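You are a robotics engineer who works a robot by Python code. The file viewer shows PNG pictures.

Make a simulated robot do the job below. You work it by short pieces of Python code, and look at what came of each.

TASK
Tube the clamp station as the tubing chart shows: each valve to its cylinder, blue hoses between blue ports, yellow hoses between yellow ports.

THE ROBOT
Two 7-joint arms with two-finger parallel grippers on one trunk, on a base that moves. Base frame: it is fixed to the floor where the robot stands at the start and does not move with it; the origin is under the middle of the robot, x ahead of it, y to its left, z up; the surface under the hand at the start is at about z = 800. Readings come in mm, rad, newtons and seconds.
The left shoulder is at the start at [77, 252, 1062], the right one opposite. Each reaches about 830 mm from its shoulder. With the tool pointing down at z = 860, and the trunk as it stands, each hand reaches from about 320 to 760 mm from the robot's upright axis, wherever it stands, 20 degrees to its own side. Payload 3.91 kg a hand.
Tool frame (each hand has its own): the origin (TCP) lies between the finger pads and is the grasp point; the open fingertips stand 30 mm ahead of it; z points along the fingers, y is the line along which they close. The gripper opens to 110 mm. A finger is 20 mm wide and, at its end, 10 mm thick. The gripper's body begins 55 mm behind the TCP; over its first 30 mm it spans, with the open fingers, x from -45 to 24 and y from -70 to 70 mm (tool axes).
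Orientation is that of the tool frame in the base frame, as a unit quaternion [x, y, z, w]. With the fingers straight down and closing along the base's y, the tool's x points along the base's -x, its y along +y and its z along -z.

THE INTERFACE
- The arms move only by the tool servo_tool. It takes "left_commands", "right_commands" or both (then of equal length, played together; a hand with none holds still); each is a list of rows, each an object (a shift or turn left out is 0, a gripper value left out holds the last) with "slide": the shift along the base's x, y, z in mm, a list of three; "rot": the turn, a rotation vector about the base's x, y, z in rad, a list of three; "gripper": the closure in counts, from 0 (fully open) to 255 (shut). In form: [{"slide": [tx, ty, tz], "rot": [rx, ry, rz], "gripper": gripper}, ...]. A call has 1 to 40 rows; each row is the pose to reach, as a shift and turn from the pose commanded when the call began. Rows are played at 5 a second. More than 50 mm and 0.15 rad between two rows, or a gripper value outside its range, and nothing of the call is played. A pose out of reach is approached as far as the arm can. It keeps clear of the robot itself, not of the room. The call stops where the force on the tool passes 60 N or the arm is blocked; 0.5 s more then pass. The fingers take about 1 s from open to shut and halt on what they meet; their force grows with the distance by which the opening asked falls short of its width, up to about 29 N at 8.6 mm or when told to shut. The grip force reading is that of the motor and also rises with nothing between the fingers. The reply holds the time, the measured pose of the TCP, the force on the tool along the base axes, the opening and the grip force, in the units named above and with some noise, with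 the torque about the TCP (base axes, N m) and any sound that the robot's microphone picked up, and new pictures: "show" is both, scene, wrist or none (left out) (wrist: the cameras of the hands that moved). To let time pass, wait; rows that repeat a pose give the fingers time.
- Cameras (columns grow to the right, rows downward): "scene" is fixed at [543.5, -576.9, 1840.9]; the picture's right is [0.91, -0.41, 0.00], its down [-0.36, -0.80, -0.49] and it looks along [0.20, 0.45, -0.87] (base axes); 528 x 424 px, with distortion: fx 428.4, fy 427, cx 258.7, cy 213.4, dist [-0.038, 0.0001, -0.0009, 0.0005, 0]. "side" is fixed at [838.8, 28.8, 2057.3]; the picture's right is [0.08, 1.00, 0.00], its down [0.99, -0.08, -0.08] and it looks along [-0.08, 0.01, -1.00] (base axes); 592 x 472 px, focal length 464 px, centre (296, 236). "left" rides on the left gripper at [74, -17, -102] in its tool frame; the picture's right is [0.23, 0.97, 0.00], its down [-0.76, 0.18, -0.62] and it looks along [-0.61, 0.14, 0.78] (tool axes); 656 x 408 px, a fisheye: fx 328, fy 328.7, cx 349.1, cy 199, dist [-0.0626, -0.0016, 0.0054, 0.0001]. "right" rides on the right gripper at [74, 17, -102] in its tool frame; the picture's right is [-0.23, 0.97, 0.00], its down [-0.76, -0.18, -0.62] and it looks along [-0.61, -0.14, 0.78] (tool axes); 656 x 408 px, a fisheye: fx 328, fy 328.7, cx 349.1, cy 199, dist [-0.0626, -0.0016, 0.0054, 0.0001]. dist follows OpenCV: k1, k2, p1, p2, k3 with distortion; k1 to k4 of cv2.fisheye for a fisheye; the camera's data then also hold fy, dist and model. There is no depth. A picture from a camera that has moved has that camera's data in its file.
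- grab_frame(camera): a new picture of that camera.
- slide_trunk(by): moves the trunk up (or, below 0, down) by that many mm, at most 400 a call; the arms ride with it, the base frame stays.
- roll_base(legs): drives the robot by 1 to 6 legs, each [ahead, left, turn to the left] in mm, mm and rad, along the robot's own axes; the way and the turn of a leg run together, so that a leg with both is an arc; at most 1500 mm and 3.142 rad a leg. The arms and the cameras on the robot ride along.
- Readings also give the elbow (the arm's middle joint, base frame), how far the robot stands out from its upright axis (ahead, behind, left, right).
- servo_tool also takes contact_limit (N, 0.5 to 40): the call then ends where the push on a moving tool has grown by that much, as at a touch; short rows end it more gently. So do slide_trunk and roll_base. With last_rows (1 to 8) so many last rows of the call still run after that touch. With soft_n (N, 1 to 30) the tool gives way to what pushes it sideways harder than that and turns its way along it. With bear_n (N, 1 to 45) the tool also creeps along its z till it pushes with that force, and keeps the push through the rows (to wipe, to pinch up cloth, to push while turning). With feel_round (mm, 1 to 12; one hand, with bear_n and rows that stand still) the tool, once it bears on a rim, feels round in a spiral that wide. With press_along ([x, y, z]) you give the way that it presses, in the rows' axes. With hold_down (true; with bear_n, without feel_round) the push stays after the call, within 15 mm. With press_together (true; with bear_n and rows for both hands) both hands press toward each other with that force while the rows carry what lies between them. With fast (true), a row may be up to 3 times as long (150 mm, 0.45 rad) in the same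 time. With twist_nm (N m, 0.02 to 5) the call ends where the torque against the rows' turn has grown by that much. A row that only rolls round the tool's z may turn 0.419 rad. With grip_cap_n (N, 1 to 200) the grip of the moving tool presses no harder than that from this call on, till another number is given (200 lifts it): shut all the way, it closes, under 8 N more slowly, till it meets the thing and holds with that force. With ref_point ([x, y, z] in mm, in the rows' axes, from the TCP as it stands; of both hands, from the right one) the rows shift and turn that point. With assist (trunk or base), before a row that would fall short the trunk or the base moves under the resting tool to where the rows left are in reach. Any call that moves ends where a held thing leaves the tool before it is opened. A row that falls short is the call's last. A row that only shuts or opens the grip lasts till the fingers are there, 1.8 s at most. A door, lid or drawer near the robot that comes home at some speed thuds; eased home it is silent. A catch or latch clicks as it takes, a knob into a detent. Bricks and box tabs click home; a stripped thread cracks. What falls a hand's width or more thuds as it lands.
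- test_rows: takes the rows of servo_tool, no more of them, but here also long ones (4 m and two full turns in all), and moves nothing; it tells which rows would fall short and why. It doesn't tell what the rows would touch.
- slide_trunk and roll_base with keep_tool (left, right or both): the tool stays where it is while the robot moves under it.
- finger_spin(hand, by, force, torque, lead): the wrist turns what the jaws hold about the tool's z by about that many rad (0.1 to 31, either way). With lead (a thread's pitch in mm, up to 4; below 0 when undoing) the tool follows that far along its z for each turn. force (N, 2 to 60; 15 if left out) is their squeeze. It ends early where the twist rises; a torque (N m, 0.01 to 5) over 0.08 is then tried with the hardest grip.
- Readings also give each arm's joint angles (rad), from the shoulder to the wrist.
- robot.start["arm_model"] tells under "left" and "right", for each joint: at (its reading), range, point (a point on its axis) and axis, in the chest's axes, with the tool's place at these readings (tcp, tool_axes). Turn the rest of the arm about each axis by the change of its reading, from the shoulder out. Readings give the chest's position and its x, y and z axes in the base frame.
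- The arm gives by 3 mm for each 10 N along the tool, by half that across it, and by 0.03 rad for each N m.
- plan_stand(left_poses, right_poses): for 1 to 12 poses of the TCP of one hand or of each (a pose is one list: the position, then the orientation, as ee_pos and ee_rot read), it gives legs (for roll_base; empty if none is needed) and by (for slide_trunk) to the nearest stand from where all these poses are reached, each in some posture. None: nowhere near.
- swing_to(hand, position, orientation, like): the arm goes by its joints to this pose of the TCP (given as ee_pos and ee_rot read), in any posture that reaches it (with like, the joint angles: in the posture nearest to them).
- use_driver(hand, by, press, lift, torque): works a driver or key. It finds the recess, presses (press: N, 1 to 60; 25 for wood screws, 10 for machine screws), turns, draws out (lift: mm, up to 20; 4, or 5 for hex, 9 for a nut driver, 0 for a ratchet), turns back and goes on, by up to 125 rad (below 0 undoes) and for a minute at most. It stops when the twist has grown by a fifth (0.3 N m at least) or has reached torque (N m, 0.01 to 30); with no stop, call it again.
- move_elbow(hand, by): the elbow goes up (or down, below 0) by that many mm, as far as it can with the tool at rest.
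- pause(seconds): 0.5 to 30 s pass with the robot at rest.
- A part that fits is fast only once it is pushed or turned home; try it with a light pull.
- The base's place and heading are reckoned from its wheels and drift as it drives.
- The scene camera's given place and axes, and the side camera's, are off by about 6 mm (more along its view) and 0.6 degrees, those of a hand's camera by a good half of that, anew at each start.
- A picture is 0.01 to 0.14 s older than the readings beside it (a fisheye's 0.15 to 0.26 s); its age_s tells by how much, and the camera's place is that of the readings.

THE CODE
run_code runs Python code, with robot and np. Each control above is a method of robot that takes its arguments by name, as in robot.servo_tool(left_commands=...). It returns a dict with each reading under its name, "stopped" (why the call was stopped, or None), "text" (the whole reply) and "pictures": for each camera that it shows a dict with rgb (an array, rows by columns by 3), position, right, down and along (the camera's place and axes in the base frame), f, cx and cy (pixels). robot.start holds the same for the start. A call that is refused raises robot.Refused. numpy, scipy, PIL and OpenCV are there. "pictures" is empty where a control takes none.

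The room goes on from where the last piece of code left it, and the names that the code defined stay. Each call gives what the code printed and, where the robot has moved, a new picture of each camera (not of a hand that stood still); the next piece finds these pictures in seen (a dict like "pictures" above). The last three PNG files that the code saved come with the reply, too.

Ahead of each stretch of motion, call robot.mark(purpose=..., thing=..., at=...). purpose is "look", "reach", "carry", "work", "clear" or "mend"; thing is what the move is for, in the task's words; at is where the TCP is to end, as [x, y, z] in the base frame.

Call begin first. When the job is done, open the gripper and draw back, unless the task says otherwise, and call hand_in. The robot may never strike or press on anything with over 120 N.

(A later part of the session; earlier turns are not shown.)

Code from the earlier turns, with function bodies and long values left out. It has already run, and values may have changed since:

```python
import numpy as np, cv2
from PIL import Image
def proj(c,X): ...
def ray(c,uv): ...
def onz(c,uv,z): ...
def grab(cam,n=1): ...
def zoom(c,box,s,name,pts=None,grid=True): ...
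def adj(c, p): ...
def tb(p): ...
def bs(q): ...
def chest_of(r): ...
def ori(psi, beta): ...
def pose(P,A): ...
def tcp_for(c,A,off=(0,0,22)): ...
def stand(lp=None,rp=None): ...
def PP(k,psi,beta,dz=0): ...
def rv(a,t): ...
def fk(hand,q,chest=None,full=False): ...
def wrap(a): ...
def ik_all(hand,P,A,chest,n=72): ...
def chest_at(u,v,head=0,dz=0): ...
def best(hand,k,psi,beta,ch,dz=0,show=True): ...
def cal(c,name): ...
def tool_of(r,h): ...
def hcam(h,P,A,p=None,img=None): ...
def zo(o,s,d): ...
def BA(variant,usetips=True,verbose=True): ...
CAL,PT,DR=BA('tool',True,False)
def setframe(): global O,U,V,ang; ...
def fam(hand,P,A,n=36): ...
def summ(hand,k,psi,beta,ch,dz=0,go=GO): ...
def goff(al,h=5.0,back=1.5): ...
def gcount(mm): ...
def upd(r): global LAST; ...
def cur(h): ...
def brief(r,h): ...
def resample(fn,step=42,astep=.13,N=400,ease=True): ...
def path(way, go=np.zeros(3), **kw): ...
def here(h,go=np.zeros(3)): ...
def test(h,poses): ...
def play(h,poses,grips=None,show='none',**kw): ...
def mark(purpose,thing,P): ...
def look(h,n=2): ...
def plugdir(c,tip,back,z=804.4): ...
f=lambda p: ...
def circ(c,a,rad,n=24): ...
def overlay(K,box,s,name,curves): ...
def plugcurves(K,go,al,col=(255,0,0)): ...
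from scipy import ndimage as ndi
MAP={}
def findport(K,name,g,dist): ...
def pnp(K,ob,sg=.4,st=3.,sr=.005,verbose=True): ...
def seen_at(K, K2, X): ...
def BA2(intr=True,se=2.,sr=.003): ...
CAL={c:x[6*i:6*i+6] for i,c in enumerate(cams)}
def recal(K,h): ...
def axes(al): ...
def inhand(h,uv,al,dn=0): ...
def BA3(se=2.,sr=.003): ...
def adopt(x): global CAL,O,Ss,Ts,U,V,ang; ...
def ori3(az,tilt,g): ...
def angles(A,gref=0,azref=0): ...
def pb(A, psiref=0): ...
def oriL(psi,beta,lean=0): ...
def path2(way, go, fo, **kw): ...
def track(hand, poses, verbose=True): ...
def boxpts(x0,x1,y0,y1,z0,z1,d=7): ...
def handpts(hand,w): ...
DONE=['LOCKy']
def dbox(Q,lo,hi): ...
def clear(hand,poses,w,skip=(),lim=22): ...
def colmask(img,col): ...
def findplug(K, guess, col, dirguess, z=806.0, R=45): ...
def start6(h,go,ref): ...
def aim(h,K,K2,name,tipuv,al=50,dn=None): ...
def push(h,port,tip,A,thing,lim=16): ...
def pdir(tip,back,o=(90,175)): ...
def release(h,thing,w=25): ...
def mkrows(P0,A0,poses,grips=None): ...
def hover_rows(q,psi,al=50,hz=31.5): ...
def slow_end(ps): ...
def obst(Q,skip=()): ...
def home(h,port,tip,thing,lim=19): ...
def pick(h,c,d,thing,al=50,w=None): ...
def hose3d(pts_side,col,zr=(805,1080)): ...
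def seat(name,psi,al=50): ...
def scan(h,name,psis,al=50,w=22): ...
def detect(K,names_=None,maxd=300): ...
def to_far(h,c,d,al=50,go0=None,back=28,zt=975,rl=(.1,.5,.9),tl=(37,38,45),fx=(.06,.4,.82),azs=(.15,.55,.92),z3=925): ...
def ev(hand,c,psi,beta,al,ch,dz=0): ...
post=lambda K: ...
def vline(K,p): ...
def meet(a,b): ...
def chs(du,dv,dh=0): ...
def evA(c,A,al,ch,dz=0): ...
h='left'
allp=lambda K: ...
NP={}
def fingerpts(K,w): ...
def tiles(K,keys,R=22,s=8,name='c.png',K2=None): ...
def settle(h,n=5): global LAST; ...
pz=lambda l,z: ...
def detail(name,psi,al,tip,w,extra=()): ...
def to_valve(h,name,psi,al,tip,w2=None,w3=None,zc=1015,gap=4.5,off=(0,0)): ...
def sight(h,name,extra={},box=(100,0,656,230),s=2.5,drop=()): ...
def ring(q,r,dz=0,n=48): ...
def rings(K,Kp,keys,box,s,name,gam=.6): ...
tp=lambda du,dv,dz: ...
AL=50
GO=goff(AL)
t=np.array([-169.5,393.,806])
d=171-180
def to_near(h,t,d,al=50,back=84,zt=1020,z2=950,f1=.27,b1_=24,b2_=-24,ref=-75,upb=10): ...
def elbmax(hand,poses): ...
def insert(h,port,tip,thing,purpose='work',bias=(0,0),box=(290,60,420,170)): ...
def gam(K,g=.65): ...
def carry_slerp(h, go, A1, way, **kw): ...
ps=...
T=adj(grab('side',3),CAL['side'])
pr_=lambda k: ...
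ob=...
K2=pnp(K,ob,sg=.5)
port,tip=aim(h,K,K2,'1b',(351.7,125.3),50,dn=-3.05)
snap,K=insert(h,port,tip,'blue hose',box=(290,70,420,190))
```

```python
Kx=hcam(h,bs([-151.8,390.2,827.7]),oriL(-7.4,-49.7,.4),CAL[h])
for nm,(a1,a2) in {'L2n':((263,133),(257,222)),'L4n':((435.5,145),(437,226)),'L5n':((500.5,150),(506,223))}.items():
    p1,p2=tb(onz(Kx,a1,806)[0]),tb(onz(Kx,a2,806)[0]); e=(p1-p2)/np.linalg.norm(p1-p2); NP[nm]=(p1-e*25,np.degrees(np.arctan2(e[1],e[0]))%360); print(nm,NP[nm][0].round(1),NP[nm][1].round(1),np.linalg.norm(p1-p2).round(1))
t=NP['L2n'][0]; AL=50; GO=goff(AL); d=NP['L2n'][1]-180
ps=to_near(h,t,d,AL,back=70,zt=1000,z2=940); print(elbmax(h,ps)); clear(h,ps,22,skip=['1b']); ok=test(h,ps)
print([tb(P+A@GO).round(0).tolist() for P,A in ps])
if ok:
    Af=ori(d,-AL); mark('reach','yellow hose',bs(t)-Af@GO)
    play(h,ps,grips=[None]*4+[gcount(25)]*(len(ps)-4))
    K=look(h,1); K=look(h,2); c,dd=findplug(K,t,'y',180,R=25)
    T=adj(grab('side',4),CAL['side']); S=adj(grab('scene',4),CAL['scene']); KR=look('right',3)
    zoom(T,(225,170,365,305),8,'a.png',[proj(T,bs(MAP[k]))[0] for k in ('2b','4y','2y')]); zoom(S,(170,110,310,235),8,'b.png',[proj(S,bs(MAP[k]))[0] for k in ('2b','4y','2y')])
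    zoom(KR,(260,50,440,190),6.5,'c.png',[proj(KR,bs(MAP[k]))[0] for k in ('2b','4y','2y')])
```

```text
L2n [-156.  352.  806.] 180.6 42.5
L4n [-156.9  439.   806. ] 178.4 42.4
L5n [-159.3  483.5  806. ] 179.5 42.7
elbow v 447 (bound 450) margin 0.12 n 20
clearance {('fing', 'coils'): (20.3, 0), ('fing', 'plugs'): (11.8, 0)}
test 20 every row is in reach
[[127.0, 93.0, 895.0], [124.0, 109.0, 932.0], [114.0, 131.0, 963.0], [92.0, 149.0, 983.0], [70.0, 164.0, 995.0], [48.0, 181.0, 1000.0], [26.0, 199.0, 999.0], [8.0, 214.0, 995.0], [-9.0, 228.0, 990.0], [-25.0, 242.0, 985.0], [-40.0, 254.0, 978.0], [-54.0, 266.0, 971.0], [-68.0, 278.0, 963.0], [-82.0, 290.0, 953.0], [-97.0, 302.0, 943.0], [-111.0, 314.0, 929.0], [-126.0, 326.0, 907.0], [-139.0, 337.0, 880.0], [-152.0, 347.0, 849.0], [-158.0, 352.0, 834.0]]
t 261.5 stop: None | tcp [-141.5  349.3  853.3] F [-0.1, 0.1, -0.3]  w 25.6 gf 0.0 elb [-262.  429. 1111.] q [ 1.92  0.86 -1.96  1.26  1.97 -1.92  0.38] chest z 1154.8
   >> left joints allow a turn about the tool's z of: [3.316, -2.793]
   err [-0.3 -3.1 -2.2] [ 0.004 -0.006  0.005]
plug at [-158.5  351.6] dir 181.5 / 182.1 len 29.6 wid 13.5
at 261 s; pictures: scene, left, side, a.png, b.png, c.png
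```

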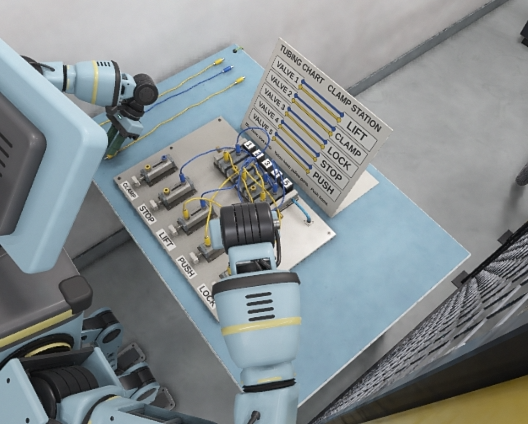

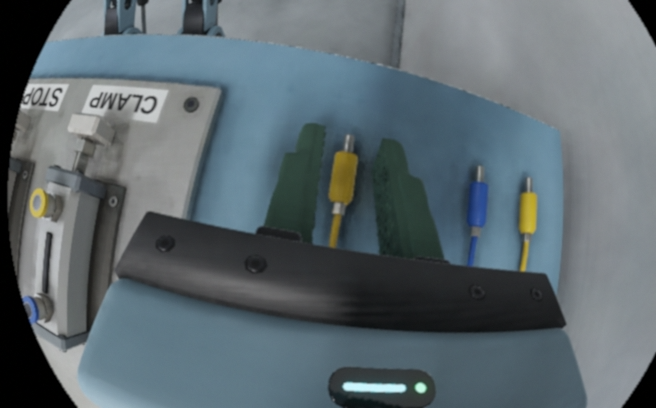

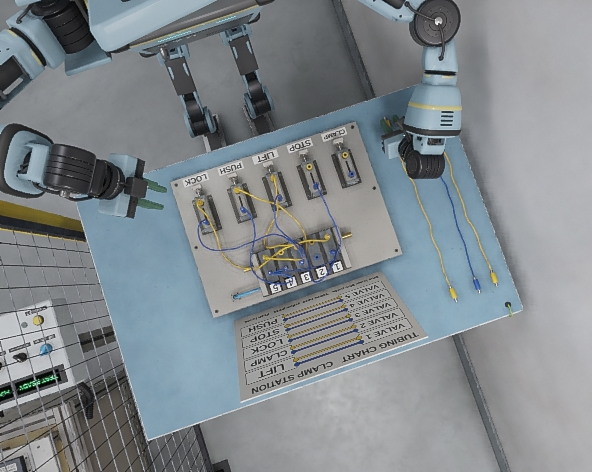

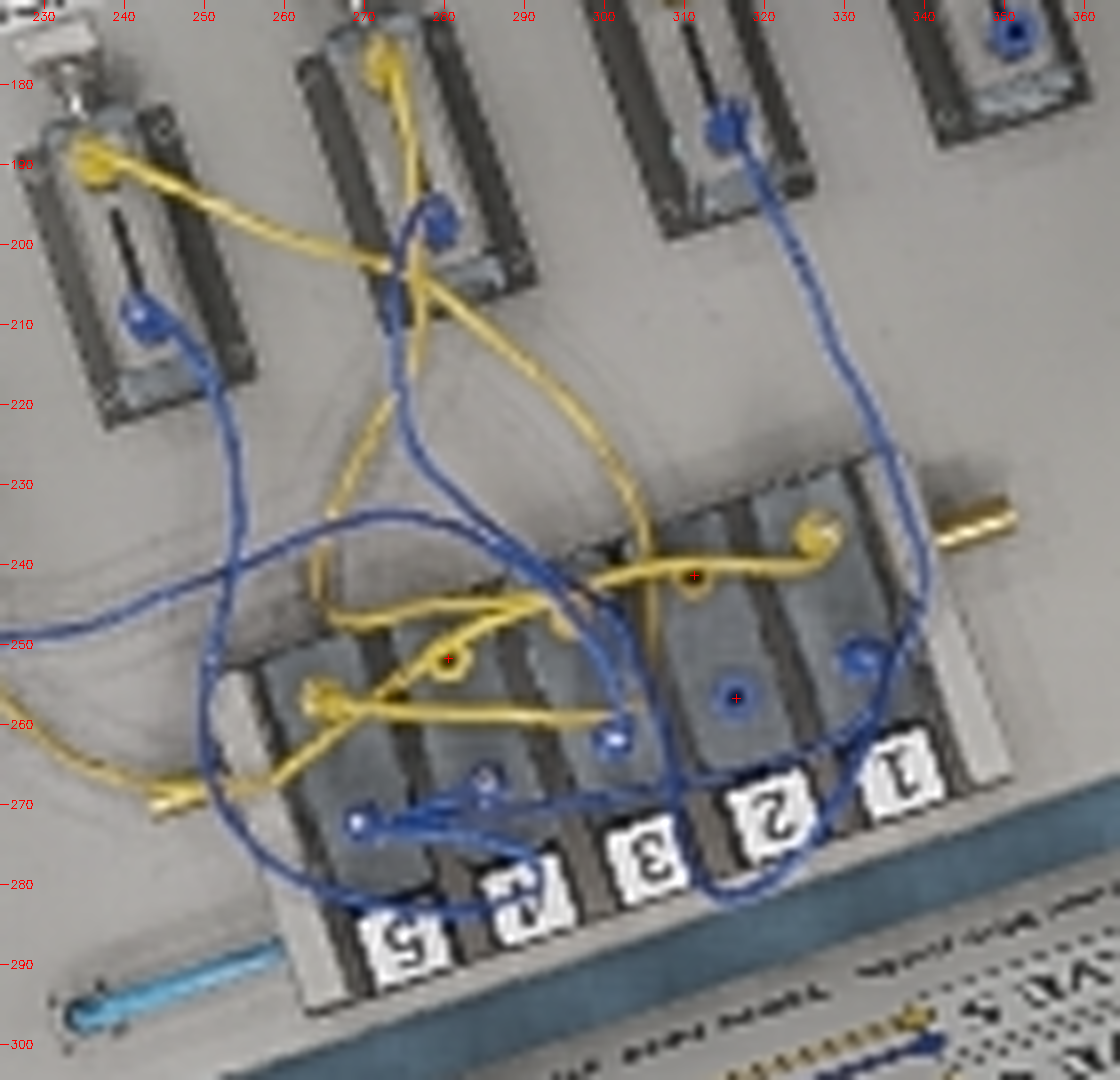

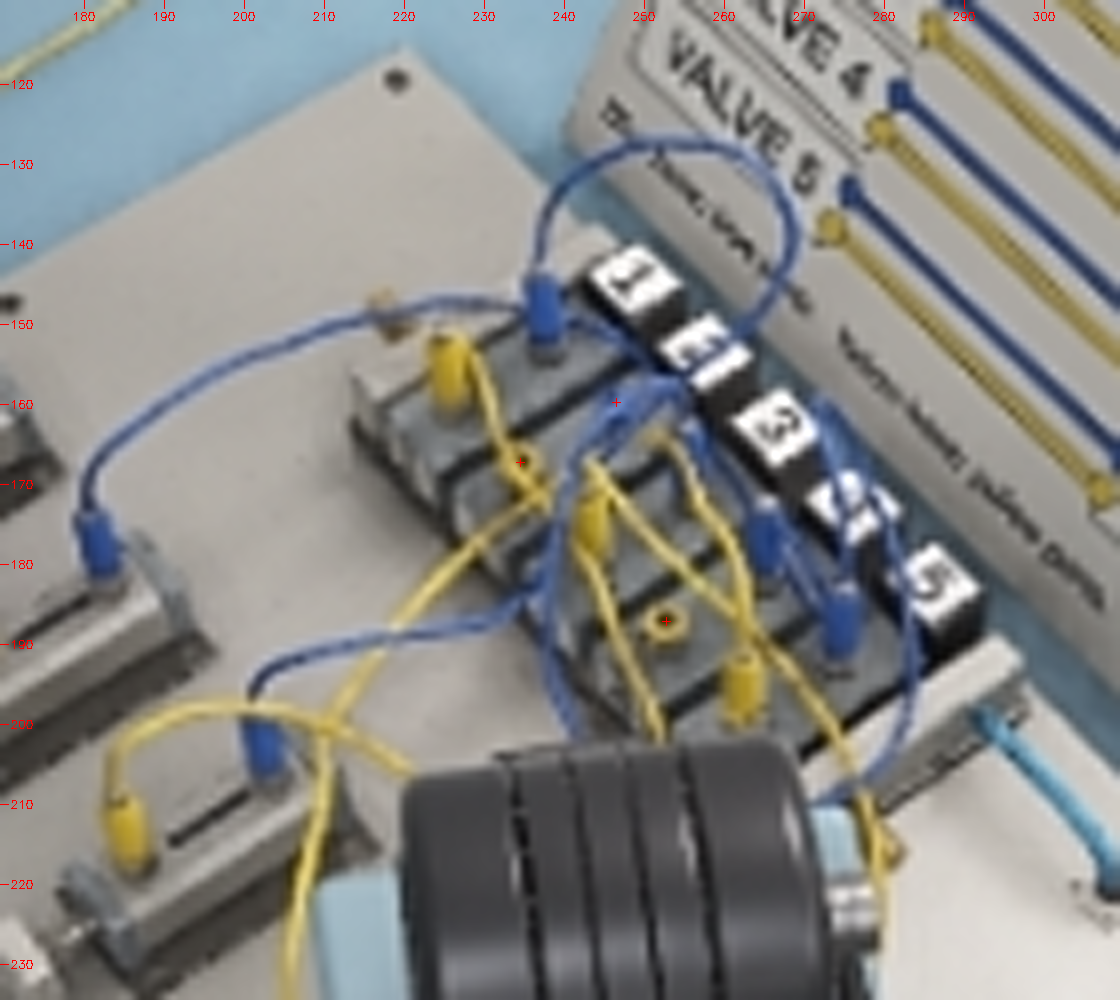

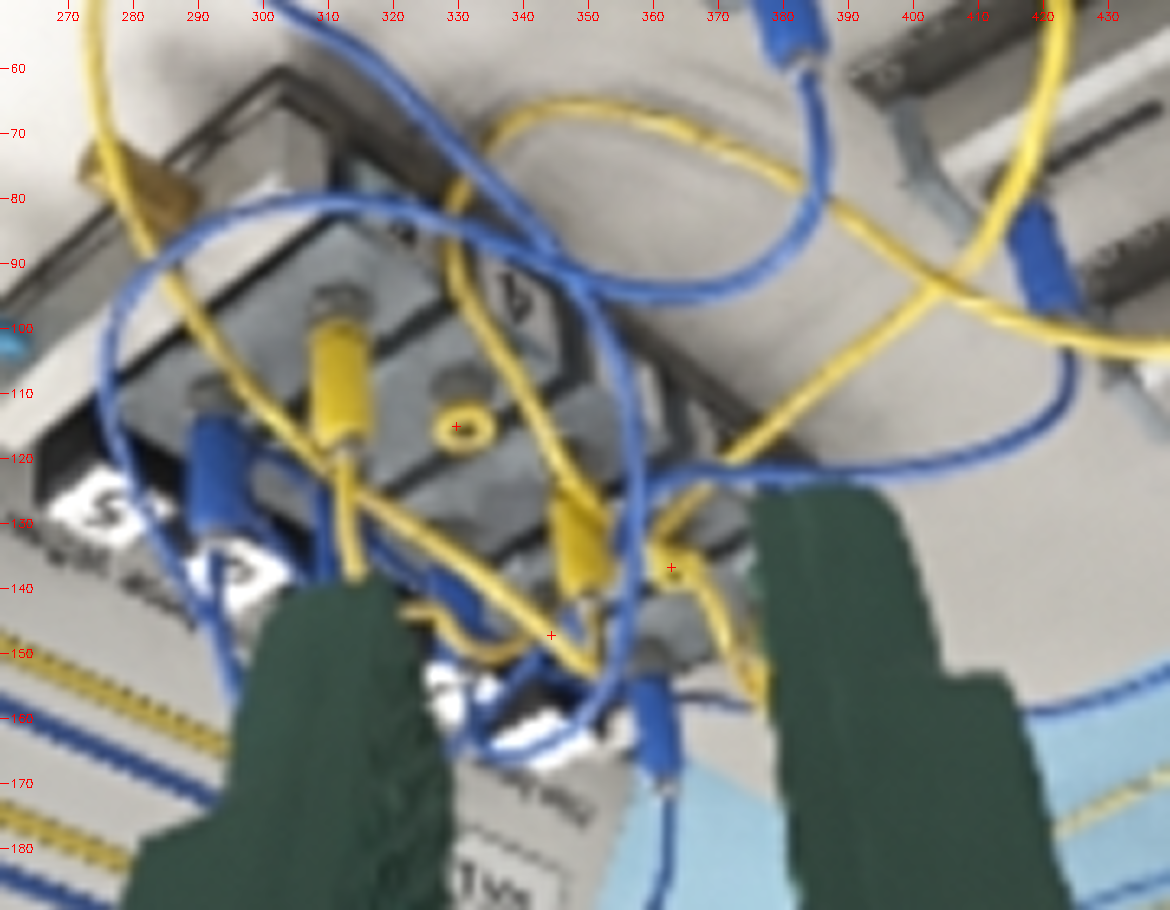

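```python
def tr2(p,cams,col,zr=(850,1000)):
    zs=np.arange(*zr,1.5); L=np.array([onz(T,p,z)[0] for z in zs]); tot=np.ones(len(zs))*1e9
    for C in cams:
        f=C['rgb'].astype(np.float32); sc=(np.minimum(f[...,0],f[...,1])-f[...,2]) if col=='y' else (f[...,2]-np.maximum(f[...,1],f[...,0]))
        uv=proj(C,L); tot=np.minimum(tot,ndi.map_coordinates(ndi.maximum_filter(sc,2),[uv[:,1],uv[:,0]],order=1))
    pk=[i for i in range(1,len(zs)-1) if tot[i]>=tot[i-1] and tot[i]>tot[i+1] and tot[i]>25]
    print(col,p,[tb(L[i]).round(0).tolist() for i in pk])
for p in ((284,247.5),(279,250.5),(274,254.5),(275,258.3),(283,258.6),(292,259.2),(276,246),(284,245)): tr2(p,[S,KR],'y')
for p in ((274,234),(282,236),(275,222),(279,230)): tr2(p,[S,KR],'b')
r=pick(h,c,dd,'yellow hose',AL)
```

```text
y (284, 247.5) [[84.0, -30.0, 924.0], [84.0, -30.0, 928.0]]
y (279, 250.5) [[84.0, -45.0, 870.0], [86.0, -44.0, 914.0]]
y (274, 254.5) [[91.0, -59.0, 906.0]]
y (275, 258.3) [[100.0, -61.0, 874.0], [100.0, -60.0, 889.0], [101.0, -60.0, 912.0]]
y (283, 258.6) [[107.0, -41.0, 878.0], [108.0, -41.0, 912.0]]
y (292, 259.2) [[116.0, -20.0, 880.0], [116.0, -20.0, 895.0]]
y (276, 246) [[69.0, -49.0, 853.0], [70.0, -48.0, 864.0], [71.0, -48.0, 877.0], [75.0, -48.0, 932.0], [75.0, -47.0, 944.0]]
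y (284, 245) [[74.0, -28.0, 870.0], [78.0, -28.0, 926.0]]
b (274, 234) [[40.0, -43.0, 877.0], [45.0, -43.0, 930.0], [46.0, -43.0, 940.0], [47.0, -43.0, 949.0]]
b (282, 236) [[49.0, -25.0, 854.0], [53.0, -26.0, 898.0], [54.0, -26.0, 904.0]]
b (275, 222) [[16.0, -31.0, 918.0]]
b (279, 230) [[37.0, -28.0, 904.0]]
t 264.6 stop: None | tcp [-138.9  354.   826.3] F [0.6, 0.4, 0.7]  w 11.4 gf 28.5 elb [-259.  425. 1093.] q [ 1.86  0.82 -1.95  1.18  1.96 -1.9   0.34] chest z 1154.8
   >> left joints allow a turn about the tool's z of: [3.316, -2.793]
   >> a touch in row 11; it went on from row 12
grasp at [-156.5  353.5  804.9]
at 265 s; pictures: scene, left, side, a.png
```

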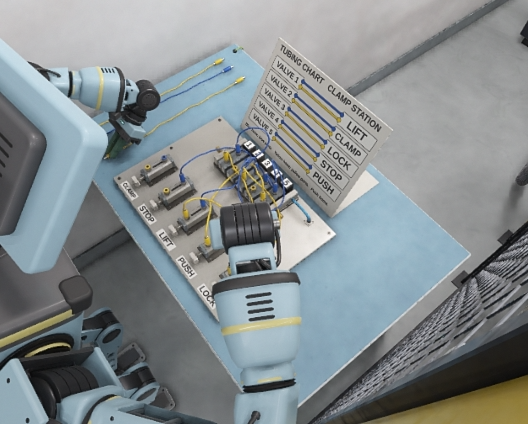

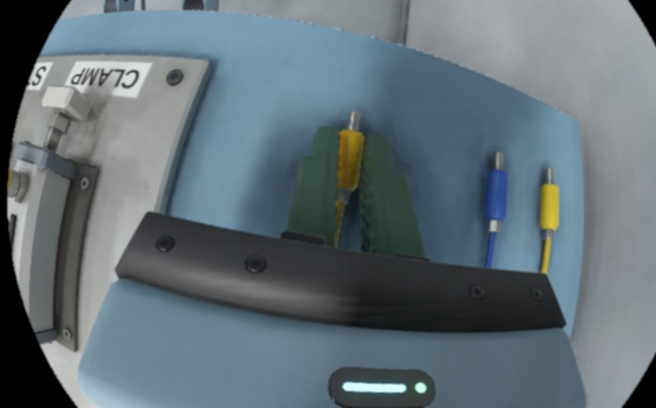

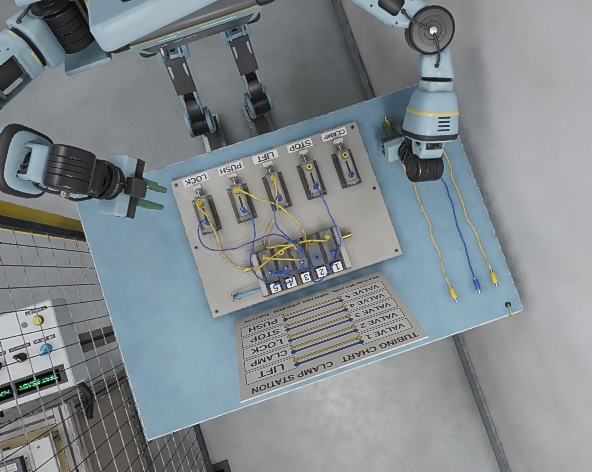

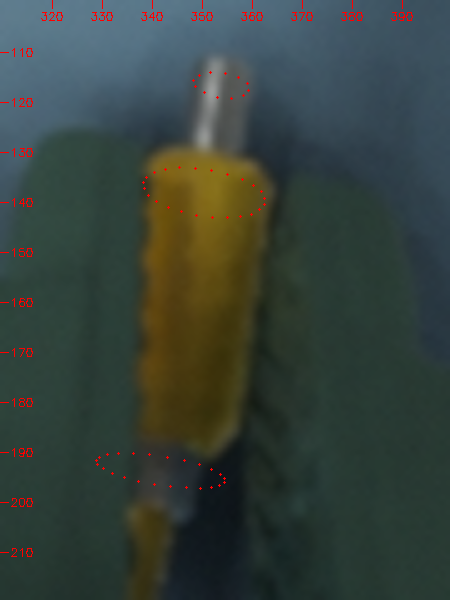

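```python
tip=inhand(h,(353.8,113.0),50,-0.6); print((tip-GO)@axes(50)[0])
for psi in (-20,-10,0,10): print(psi,detail('4y',psi,50,tip,12),detail('4y',psi,50,tip,20))
s0=start6(h,GO,0); psi=0; q=np.array(MAP['4y']); hz=26+5.5
way=[s0,[s0[0],s0[1]-1,835,s0[3],-49,0],[-160,320,895,-3,-38,0],[-150,220,975,-10,-15,0],[-50,90,1025,-10,12,0],[65,-22,1010,-3,36,0],[q[0]+9,q[1],965,psi,40,0],[q[0]+9,q[1],q[2]+hz+3,psi,40,0]]
ps=path2(way,GO,oriL); A1=ps[-1][1]
ps=ps+[(bs([q[0]+4,q[1],q[2]+hz+1])-A1@GO,A1),(bs([q[0],q[1],q[2]+hz])-A1@GO,A1)]
print(elbmax(h,ps)); track(h,ps); clear(h,ps,12,skip=['4y']); ok=test(h,ps)
print([tb(P+A@GO).round(0).tolist() for P,A in ps])
# distance to the parked right hand
PR,AR=cur('right'); HR=np.vstack([PR+X@AR.T for X in handpts('right',24).values()])
from scipy.spatial import cKDTree
kd=cKDTree(HR); print('to right hand',min(kd.query(np.vstack([P+X@A.T for X in handpts(h,12).values()]))[0].min() for P,A in ps))
```

```text
26.31672031017392
-20 {'f:3y': 9.8, 'f:5y': 19.0, 'f:valves': 12.6, 'c:LIFTb': 15.6} {'f:3y': 5.8, 'f:5y': 15.3, 'f:valves': 12.6, 'c:LIFTb': 15.6}
-10 {'f:3y': 11.7, 'f:5y': 17.9, 'f:valves': 12.6} {'f:3y': 7.7, 'f:5y': 15.0, 'f:valves': 12.6}
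0 {'f:3y': 14.2, 'f:5y': 14.5, 'f:valves': 12.6} {'f:3y': 10.6, 'f:5y': 10.9, 'f:valves': 12.6}
10 {'f:3y': 17.6, 'f:5y': 12.1, 'f:valves': 12.6, 'c:PUSHb': 16.6} {'f:3y': 14.7, 'f:5y': 8.1, 'f:valves': 12.6, 'c:PUSHb': 16.6}
elbow v 458 (bound 462) margin 0.15 n 20
0: elb [-257.  423. 1121.] mg 0.15 jump 0.13 q [ 2.   0.8 -2.1  1.2  2.  -1.9  0.3]
3: elb [-297.  458. 1176.] mg 0.21 jump 0.15 q [ 2.2  1.  -1.9  1.7  2.  -1.8  0.6]
6: elb [-287.  446. 1197.] mg 0.32 jump 0.10 q [ 2.3  0.9 -1.7  2.   1.9 -1.7  0.9]
9: elb [-236.  390. 1211.] mg 0.45 jump 0.09 q [ 2.3  0.7 -1.6  1.9  1.7 -1.6  1. ]
12: elb [-195.  314. 1222.] mg 0.67 jump 0.13 q [ 2.3  0.4 -1.7  1.8  1.3 -1.3  1.3]
15: elb [-169.  232. 1195.] mg 0.60 jump 0.08 q [ 2.2  0.2 -1.9  1.5  1.  -1.2  1.5]
18: elb [-165.  228. 1158.] mg 0.58 jump 0.02 q [ 2.1  0.2 -1.9  1.5  0.9 -1.1  1.6]
19: elb [-166.  230. 1158.] mg 0.59 jump 0.02 q [ 2.1  0.2 -1.9  1.5  0.9 -1.1  1.6]
clearance {('fing', 'table'): (21.6, 0), ('fing', 'plugs'): (18.4, 17)}
test 20 every row is in reach
[[-157.0, 353.0, 827.0], [-158.0, 342.0, 864.0], [-160.0, 321.0, 893.0], [-159.0, 296.0, 921.0], [-156.0, 266.0, 946.0], [-152.0, 233.0, 968.0], [-143.0, 200.0, 986.0], [-122.0, 167.0, 1003.0], [-95.0, 137.0, 1016.0], [-65.0, 106.0, 1024.0], [-36.0, 74.0, 1025.0], [-7.0, 43.0, 1023.0], [23.0, 14.0, 1019.0], [54.0, -13.0, 1013.0], [83.0, -34.0, 996.0], [97.0, -42.0, 960.0], [97.0, -42.0, 919.0], [97.0, -42.0, 901.0], [92.0, -42.0, 899.0], [88.0, -42.0, 898.0]]
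to right hand 122.07324302703647
at 265 s; pictures: scene, side
```

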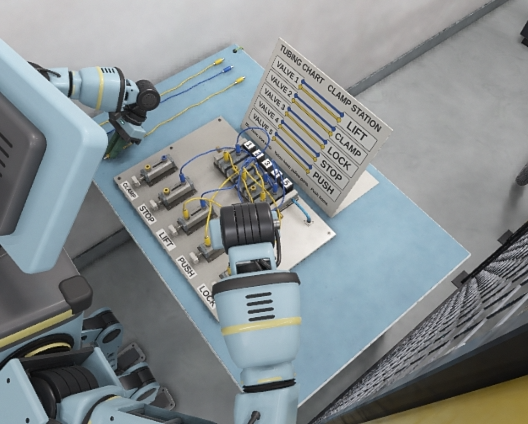

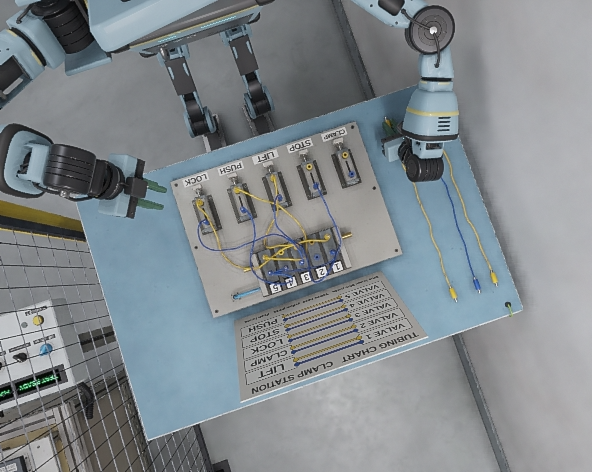

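```python
way=[s0,[s0[0],s0[1]-1,835,s0[3],-49,0],[-160,320,895,-3,-38,0],[-150,220,975,-10,-15,0],[-50,90,1025,-10,12,0],[70,-24,1010,-3,37,0],[q[0]+9,q[1],978,psi,40,0]]
ps=path2(way,GO,oriL); A1=ps[-1][1]
ps=ps+[(bs([q[0]+du,q[1],z])-A1@GO,A1) for du,z in ((9.5,950),(9.5,924),(9,906),(7,q[2]+hz+1.5),(3,q[2]+hz),(0,q[2]+hz))]
ok=test(h,ps)
mark('carry','yellow hose',ps[-1][0]); play(h,ps)
K,K2,ob=sight(h,'4y'); zoom(gam(K),(270,30,440,190),7,'a.png',[proj(K,bs(MAP['4y']))[0]])
T=adj(grab('side',3),CAL['side']); S=adj(grab('scene',3),CAL['scene'])
im1=zoom(T,(240,170,450,320),4,None); im2=zoom(S,(150,70,300,220),4,None); Image.fromarray(np.hstack([im1,im2])).save('c.png')
```

```text
test 22 every row is in reach
t 269.3 stop: None | tcp [ 65.8 -42.3 915.1] F [1.5, -0.2, 0.2]  w 11.4 gf 29.2 elb [-165.  233. 1150.] q [ 2.08  0.19 -1.9   1.52  0.9  -1.16  1.56] chest z 1154.5
   >> left joints allow a turn about the tool's z of: [4.887, -2.443]
   err [-0.7 -0.4 -0.4] [ 0.002  0.002 -0.005]
settled by [ 0.71 -1.1  -0.55] [0.0015 0.0001 0.0006] sd [0. 0. 0.]
settled by [0. 0. 0.] [-0.  0. -0.] sd [0. 0. 0.]
pnp shift [-2.19 -2.73  1.88] rot [ 0.0019  0.0041 -0.0141] {'2b': [0.3, -0.3], '4y': [-0.2, 0.2]}
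at 269 s; pictures: scene, left, side, b.png, a.png, c.png
```

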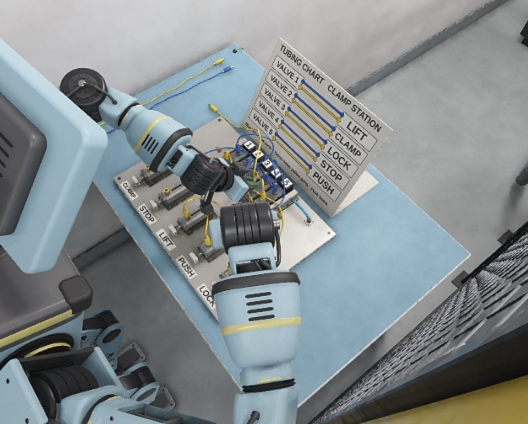

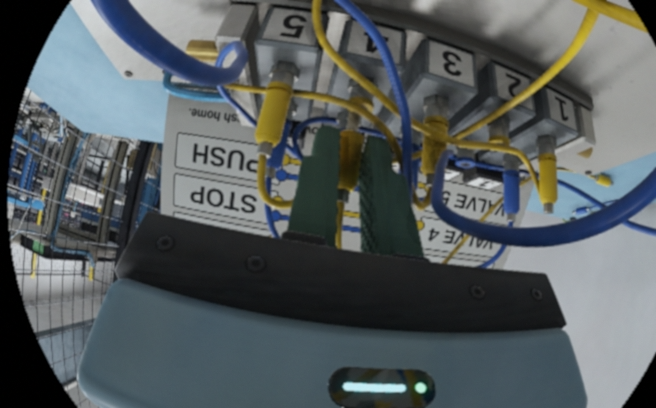

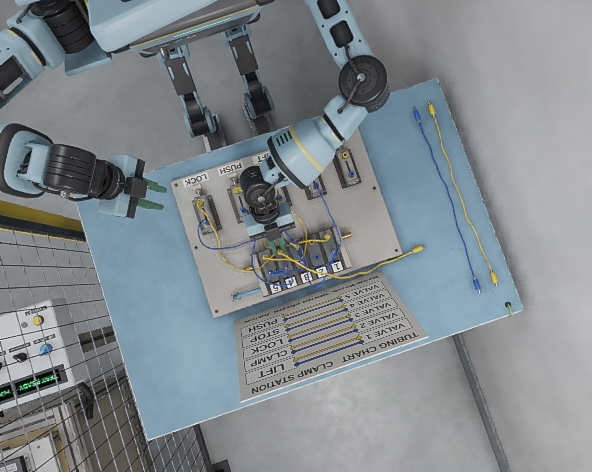

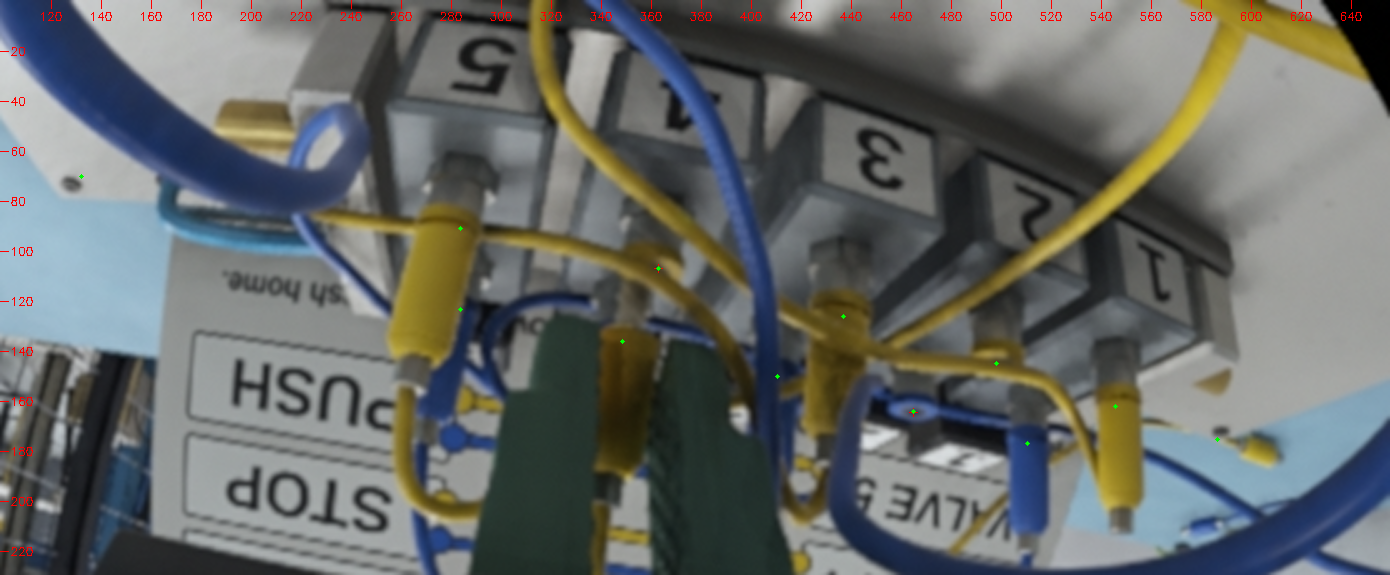

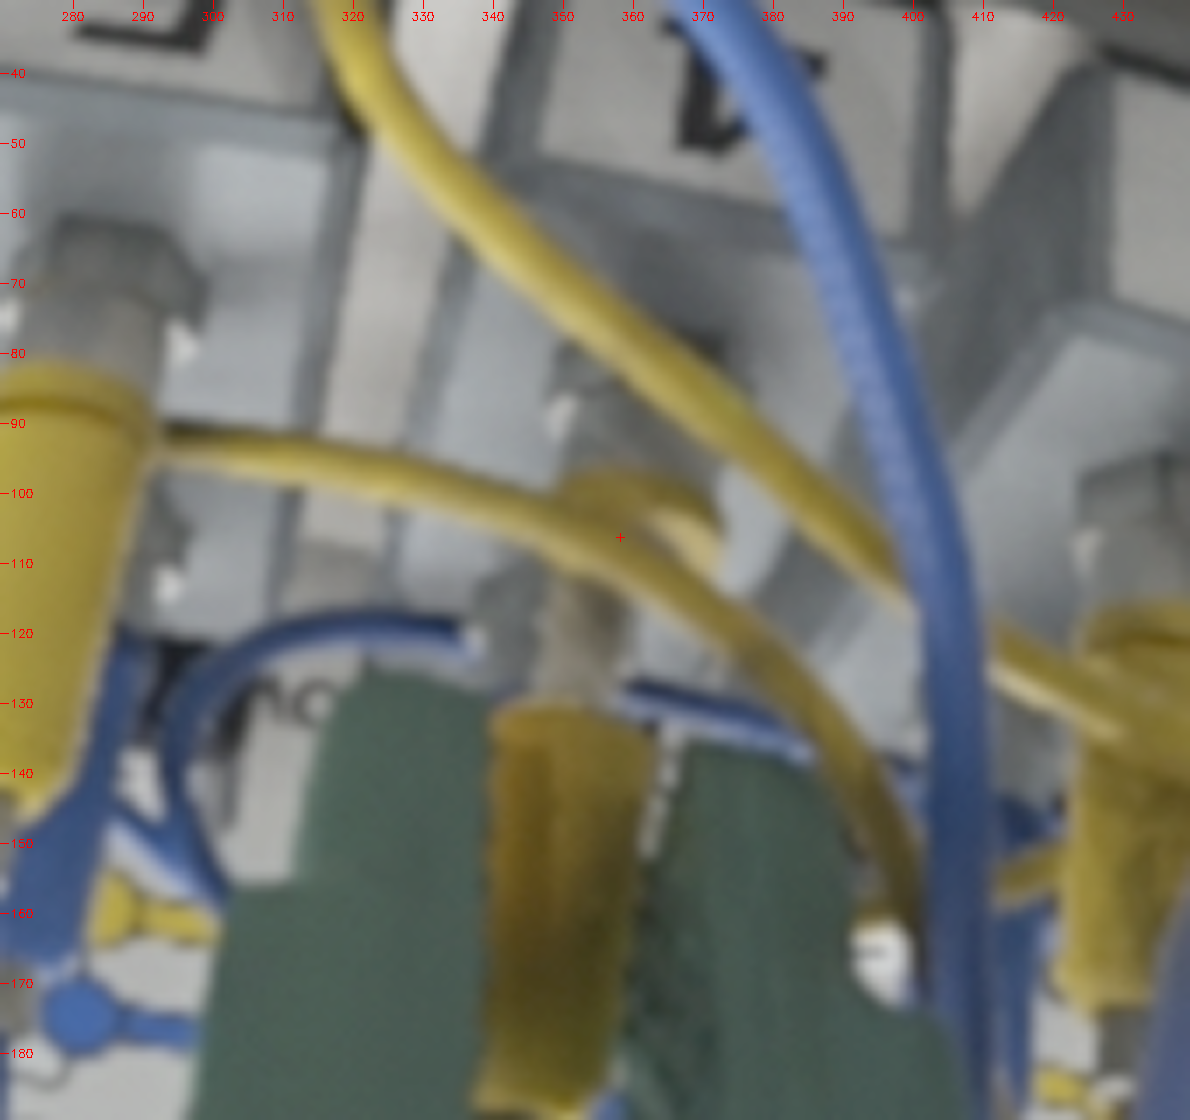

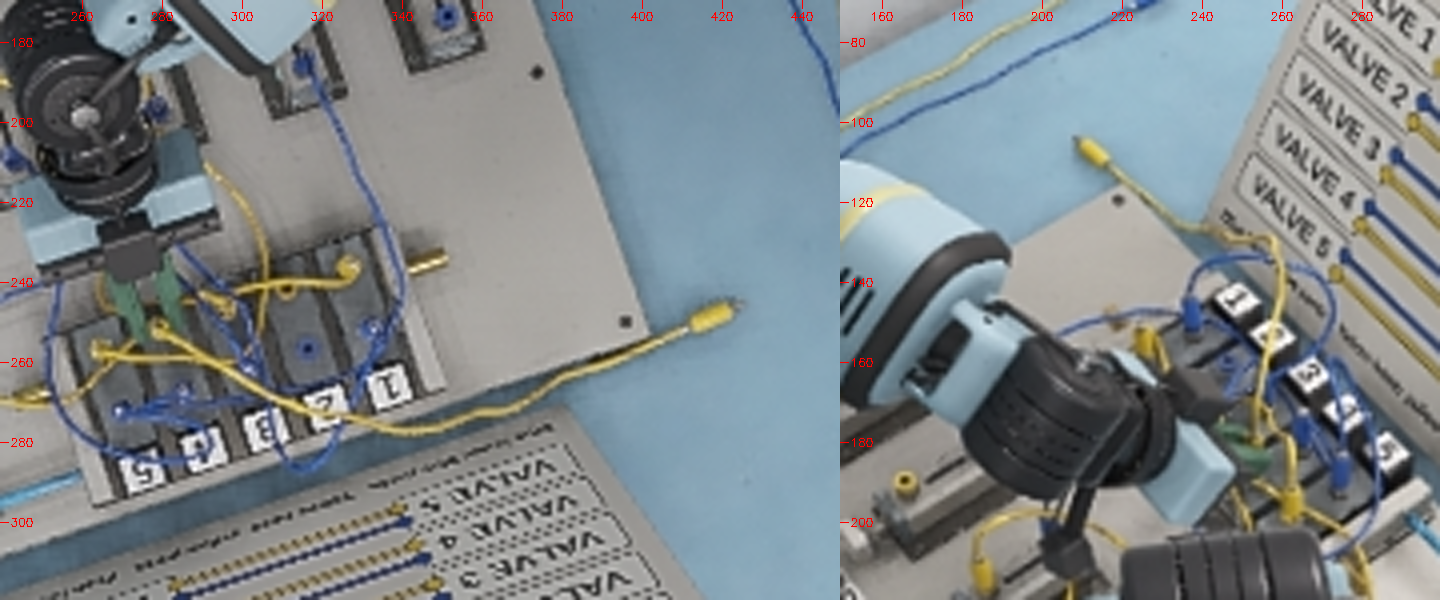

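```python
KR=look('right',5)
zoom(gam(KR,.8),(290,85,380,165),12,'a.png',[proj(KR,bs(MAP[k]))[0] for k in ('4y',)])
pr_=lambda k:proj(K,bs(MAP[k]))[0]
ob={'4y':(360.5,105.5),'2b':tuple(ob['2b']),'5y':(277.5,92.5),'sfr':(127.8,73.0),'sfl':(588.3,171.8),'3y':(436,126.5)}
K2=pnp(K,ob,sg=.7); port,tip=aim(h,K,K2,'4y',(353.8,113.0),50)
rings(K,K2,['4y','5y','3y','2b','2y','1y','1b'],(240,60,570,220),4.2,'b.png')
```

```text
pnp shift [ 0.91 -0.89 -1.27] rot [-0.0021  0.0009 -0.0008] {'4y': [-0.9, 1.8], '2b': [0.6, -0.6], '5y': [0.7, -0.2], 'sfr': [-0.2, 0.2], 'sfl': [-0.0, 0.8], '3y': [-0.2, -0.8]}
tip in tool [11.28 -0.19 47.81] tip - port [ 1.28 -2.33  3.24]
at 269 s; pictures: a.png, b.png
```

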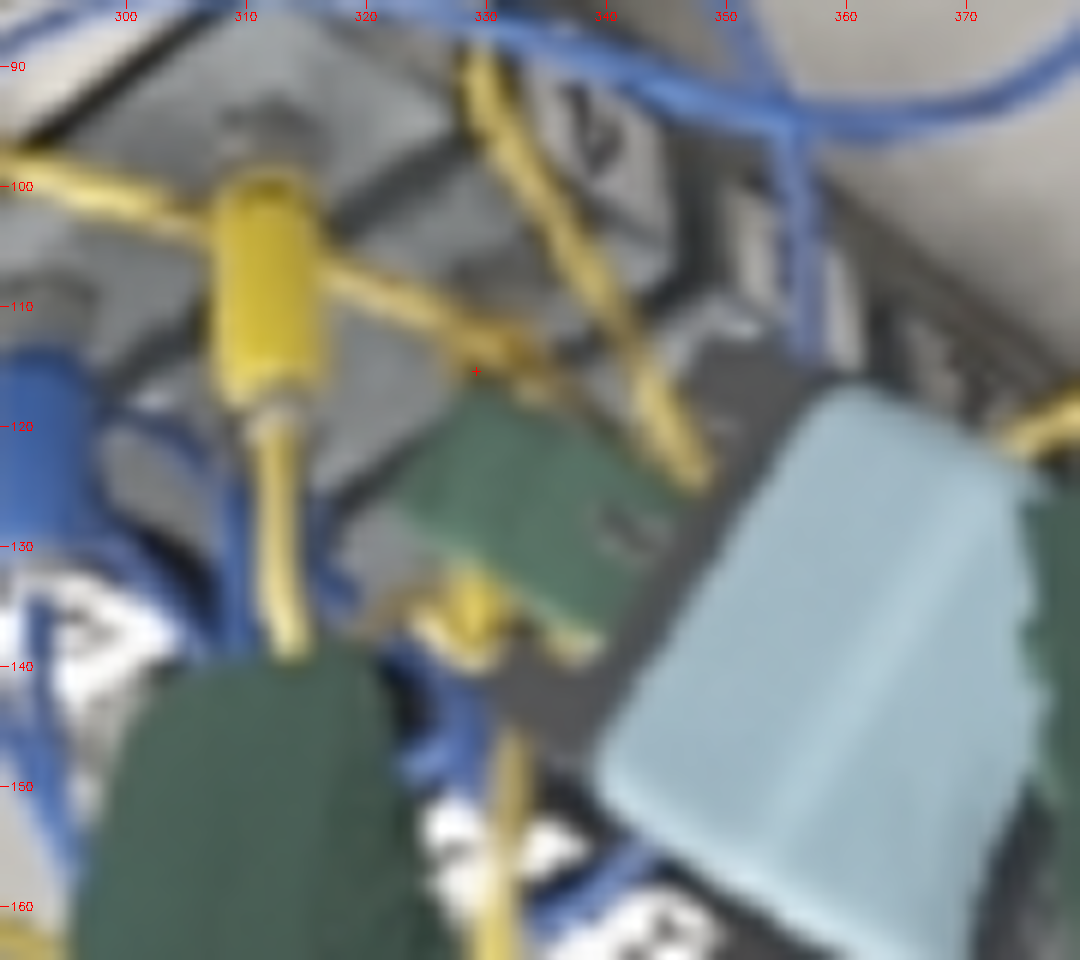

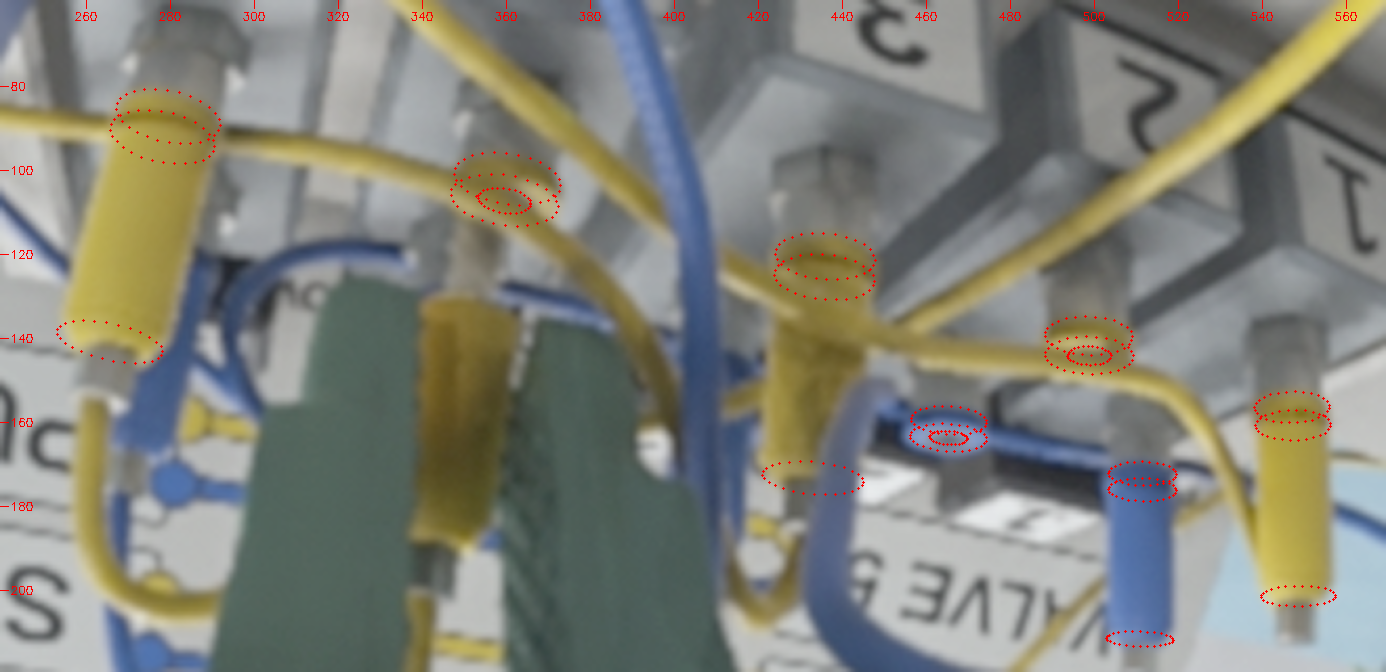

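```python
ob['4y']=(360.0,107.3); K2=pnp(K,ob,sg=.7); port,tip=aim(h,K,K2,'4y',(353.8,113.0),50)
print('right pred 5y',proj(KR,bs(MAP['5y']))[0], proj(KR,bs(np.array(MAP['5y'])+[0,0,27]))[0])
curve=np.array([(300,101),(317,106.7),(323,109.5),(329,112.5),(335,117),(338,119.5)])-[1.4,.6]
def dpoly(p,c):
    best=1e9
    for a,b in zip(c[:-1],c[1:]):
        t_=np.clip((p-a)@(b-a)/((b-a)@(b-a)),0,1); best=min(best,np.linalg.norm(p-a-t_*(b-a)))
    return best
for p in ((300,93.5),(330,97.3),(345,102),(355,107),(365,113.5),(375,121.5)):
    d_=ray(K2,p)[0]; d_=d_/np.linalg.norm(d_); L=[K2['position']+d_*s for s in np.arange(130,210,.5)]
    e=[dpoly(proj(KR,x)[0],curve) for x in L]; i=int(np.argmin(e)); print(p,(tb(L[i])-MAP['4y']).round(1),'res %.2f'%e[i],'+-',[(tb(L[j])-MAP['4y']).round(1)[0] for j in range(len(e)) if e[j]<1][::1000],[(tb(L[j])-MAP['4y']).round(1)[0] for j in range(len(e)) if e[j]<1][-1:])
```

```text
pnp shift [ 0.81 -0.85 -1.48] rot [-0.0026  0.0007 -0.001 ] {'4y': [-0.5, 0.3], '2b': [0.5, -0.5], '5y': [0.6, 0.1], 'sfr': [-0.2, 0.2], 'sfl': [-0.0, 0.9], '3y': [-0.3, -0.6]}
tip in tool [11.28 -0.19 47.81] tip - port [ 1.23 -2.3   3.12]
right pred 5y [310.03528434 103.25395214] [310.55662029 116.77603459]
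(300, 93.5) [  0.8 -31.   -2. ] res 0.02 +- [np.float64(-3.2)] [np.float64(5.2)]
(330, 97.3) [ -2.  -15.7  -1.4] res 0.03 +- [np.float64(-5.5)] [np.float64(1.5)]
(345, 102) [-4.9 -8.1  1.2] res 0.03 +- [np.float64(-7.6)] [np.float64(-1.9)]
(355, 107) [-6.  -3.   3.4] res 0.01 +- [np.float64(-8.6)] [np.float64(-3.4)]
(365, 113.5) [-7.8  2.   6.7] res 0.02 +- [np.float64(-10.4)] [np.float64(-5.2)]
(375, 121.5) [-8.6  7.1 10.2] res 0.89 +- [np.float64(-9.1)] [np.float64(-7.7)]
at 269 s; pictures: none, as the robot has not moved
```

```python
A=cur(h)[1]
ps=[tp(1.5,-.5,2),tp(1,0,.9),tp(-3,0,.8),tp(-7,0,.8),tp(-9,0,.8),tp(-9,0,1),tp(-5,0,2),tp(-1.5,0,2.8),tp(0,0,3)]
mark('mend','yellow hose',ps[-1][0])
play(h,ps,contact_limit=5)
K,K2,ob=sight(h,'4y'); zoom(gam(K),(270,30,440,190),7,'a.png')
KR=look('right',4); zoom(gam(KR,.8),(290,85,380,165),12,'c.png',[proj(KR,bs(MAP[k]))[0] for k in ('4y',)])
```

```text
t 271.6 stop: None | tcp [ 63.6 -40.1 916.3] F [0.4, 0.0, 0.1]  w 11.4 gf 29.0 elb [-163.  233. 1152.] q [ 2.07  0.2  -1.89  1.53  0.9  -1.16  1.56] chest z 1154.5
   >> left joints allow a turn about the tool's z of: [4.887, -2.443]
   err [-1.6  0.8  1.9] [-0.002  0.002 -0.001]
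settled by [3.1  1.02 0.09] [0.0016 0.0013 0.0008] sd [0. 0. 0.]
settled by [0. 0. 0.] [-0.  0. -0.] sd [0. 0. 0.]
pnp shift [ 7.93  3.44 -5.38] rot [ 0.0017  0.0039 -0.0007] {'2y': [-0.4, 0.1], '2b': [0.7, -0.1]}
at 272 s; pictures: scene, side, b.png, a.png, c.png
```

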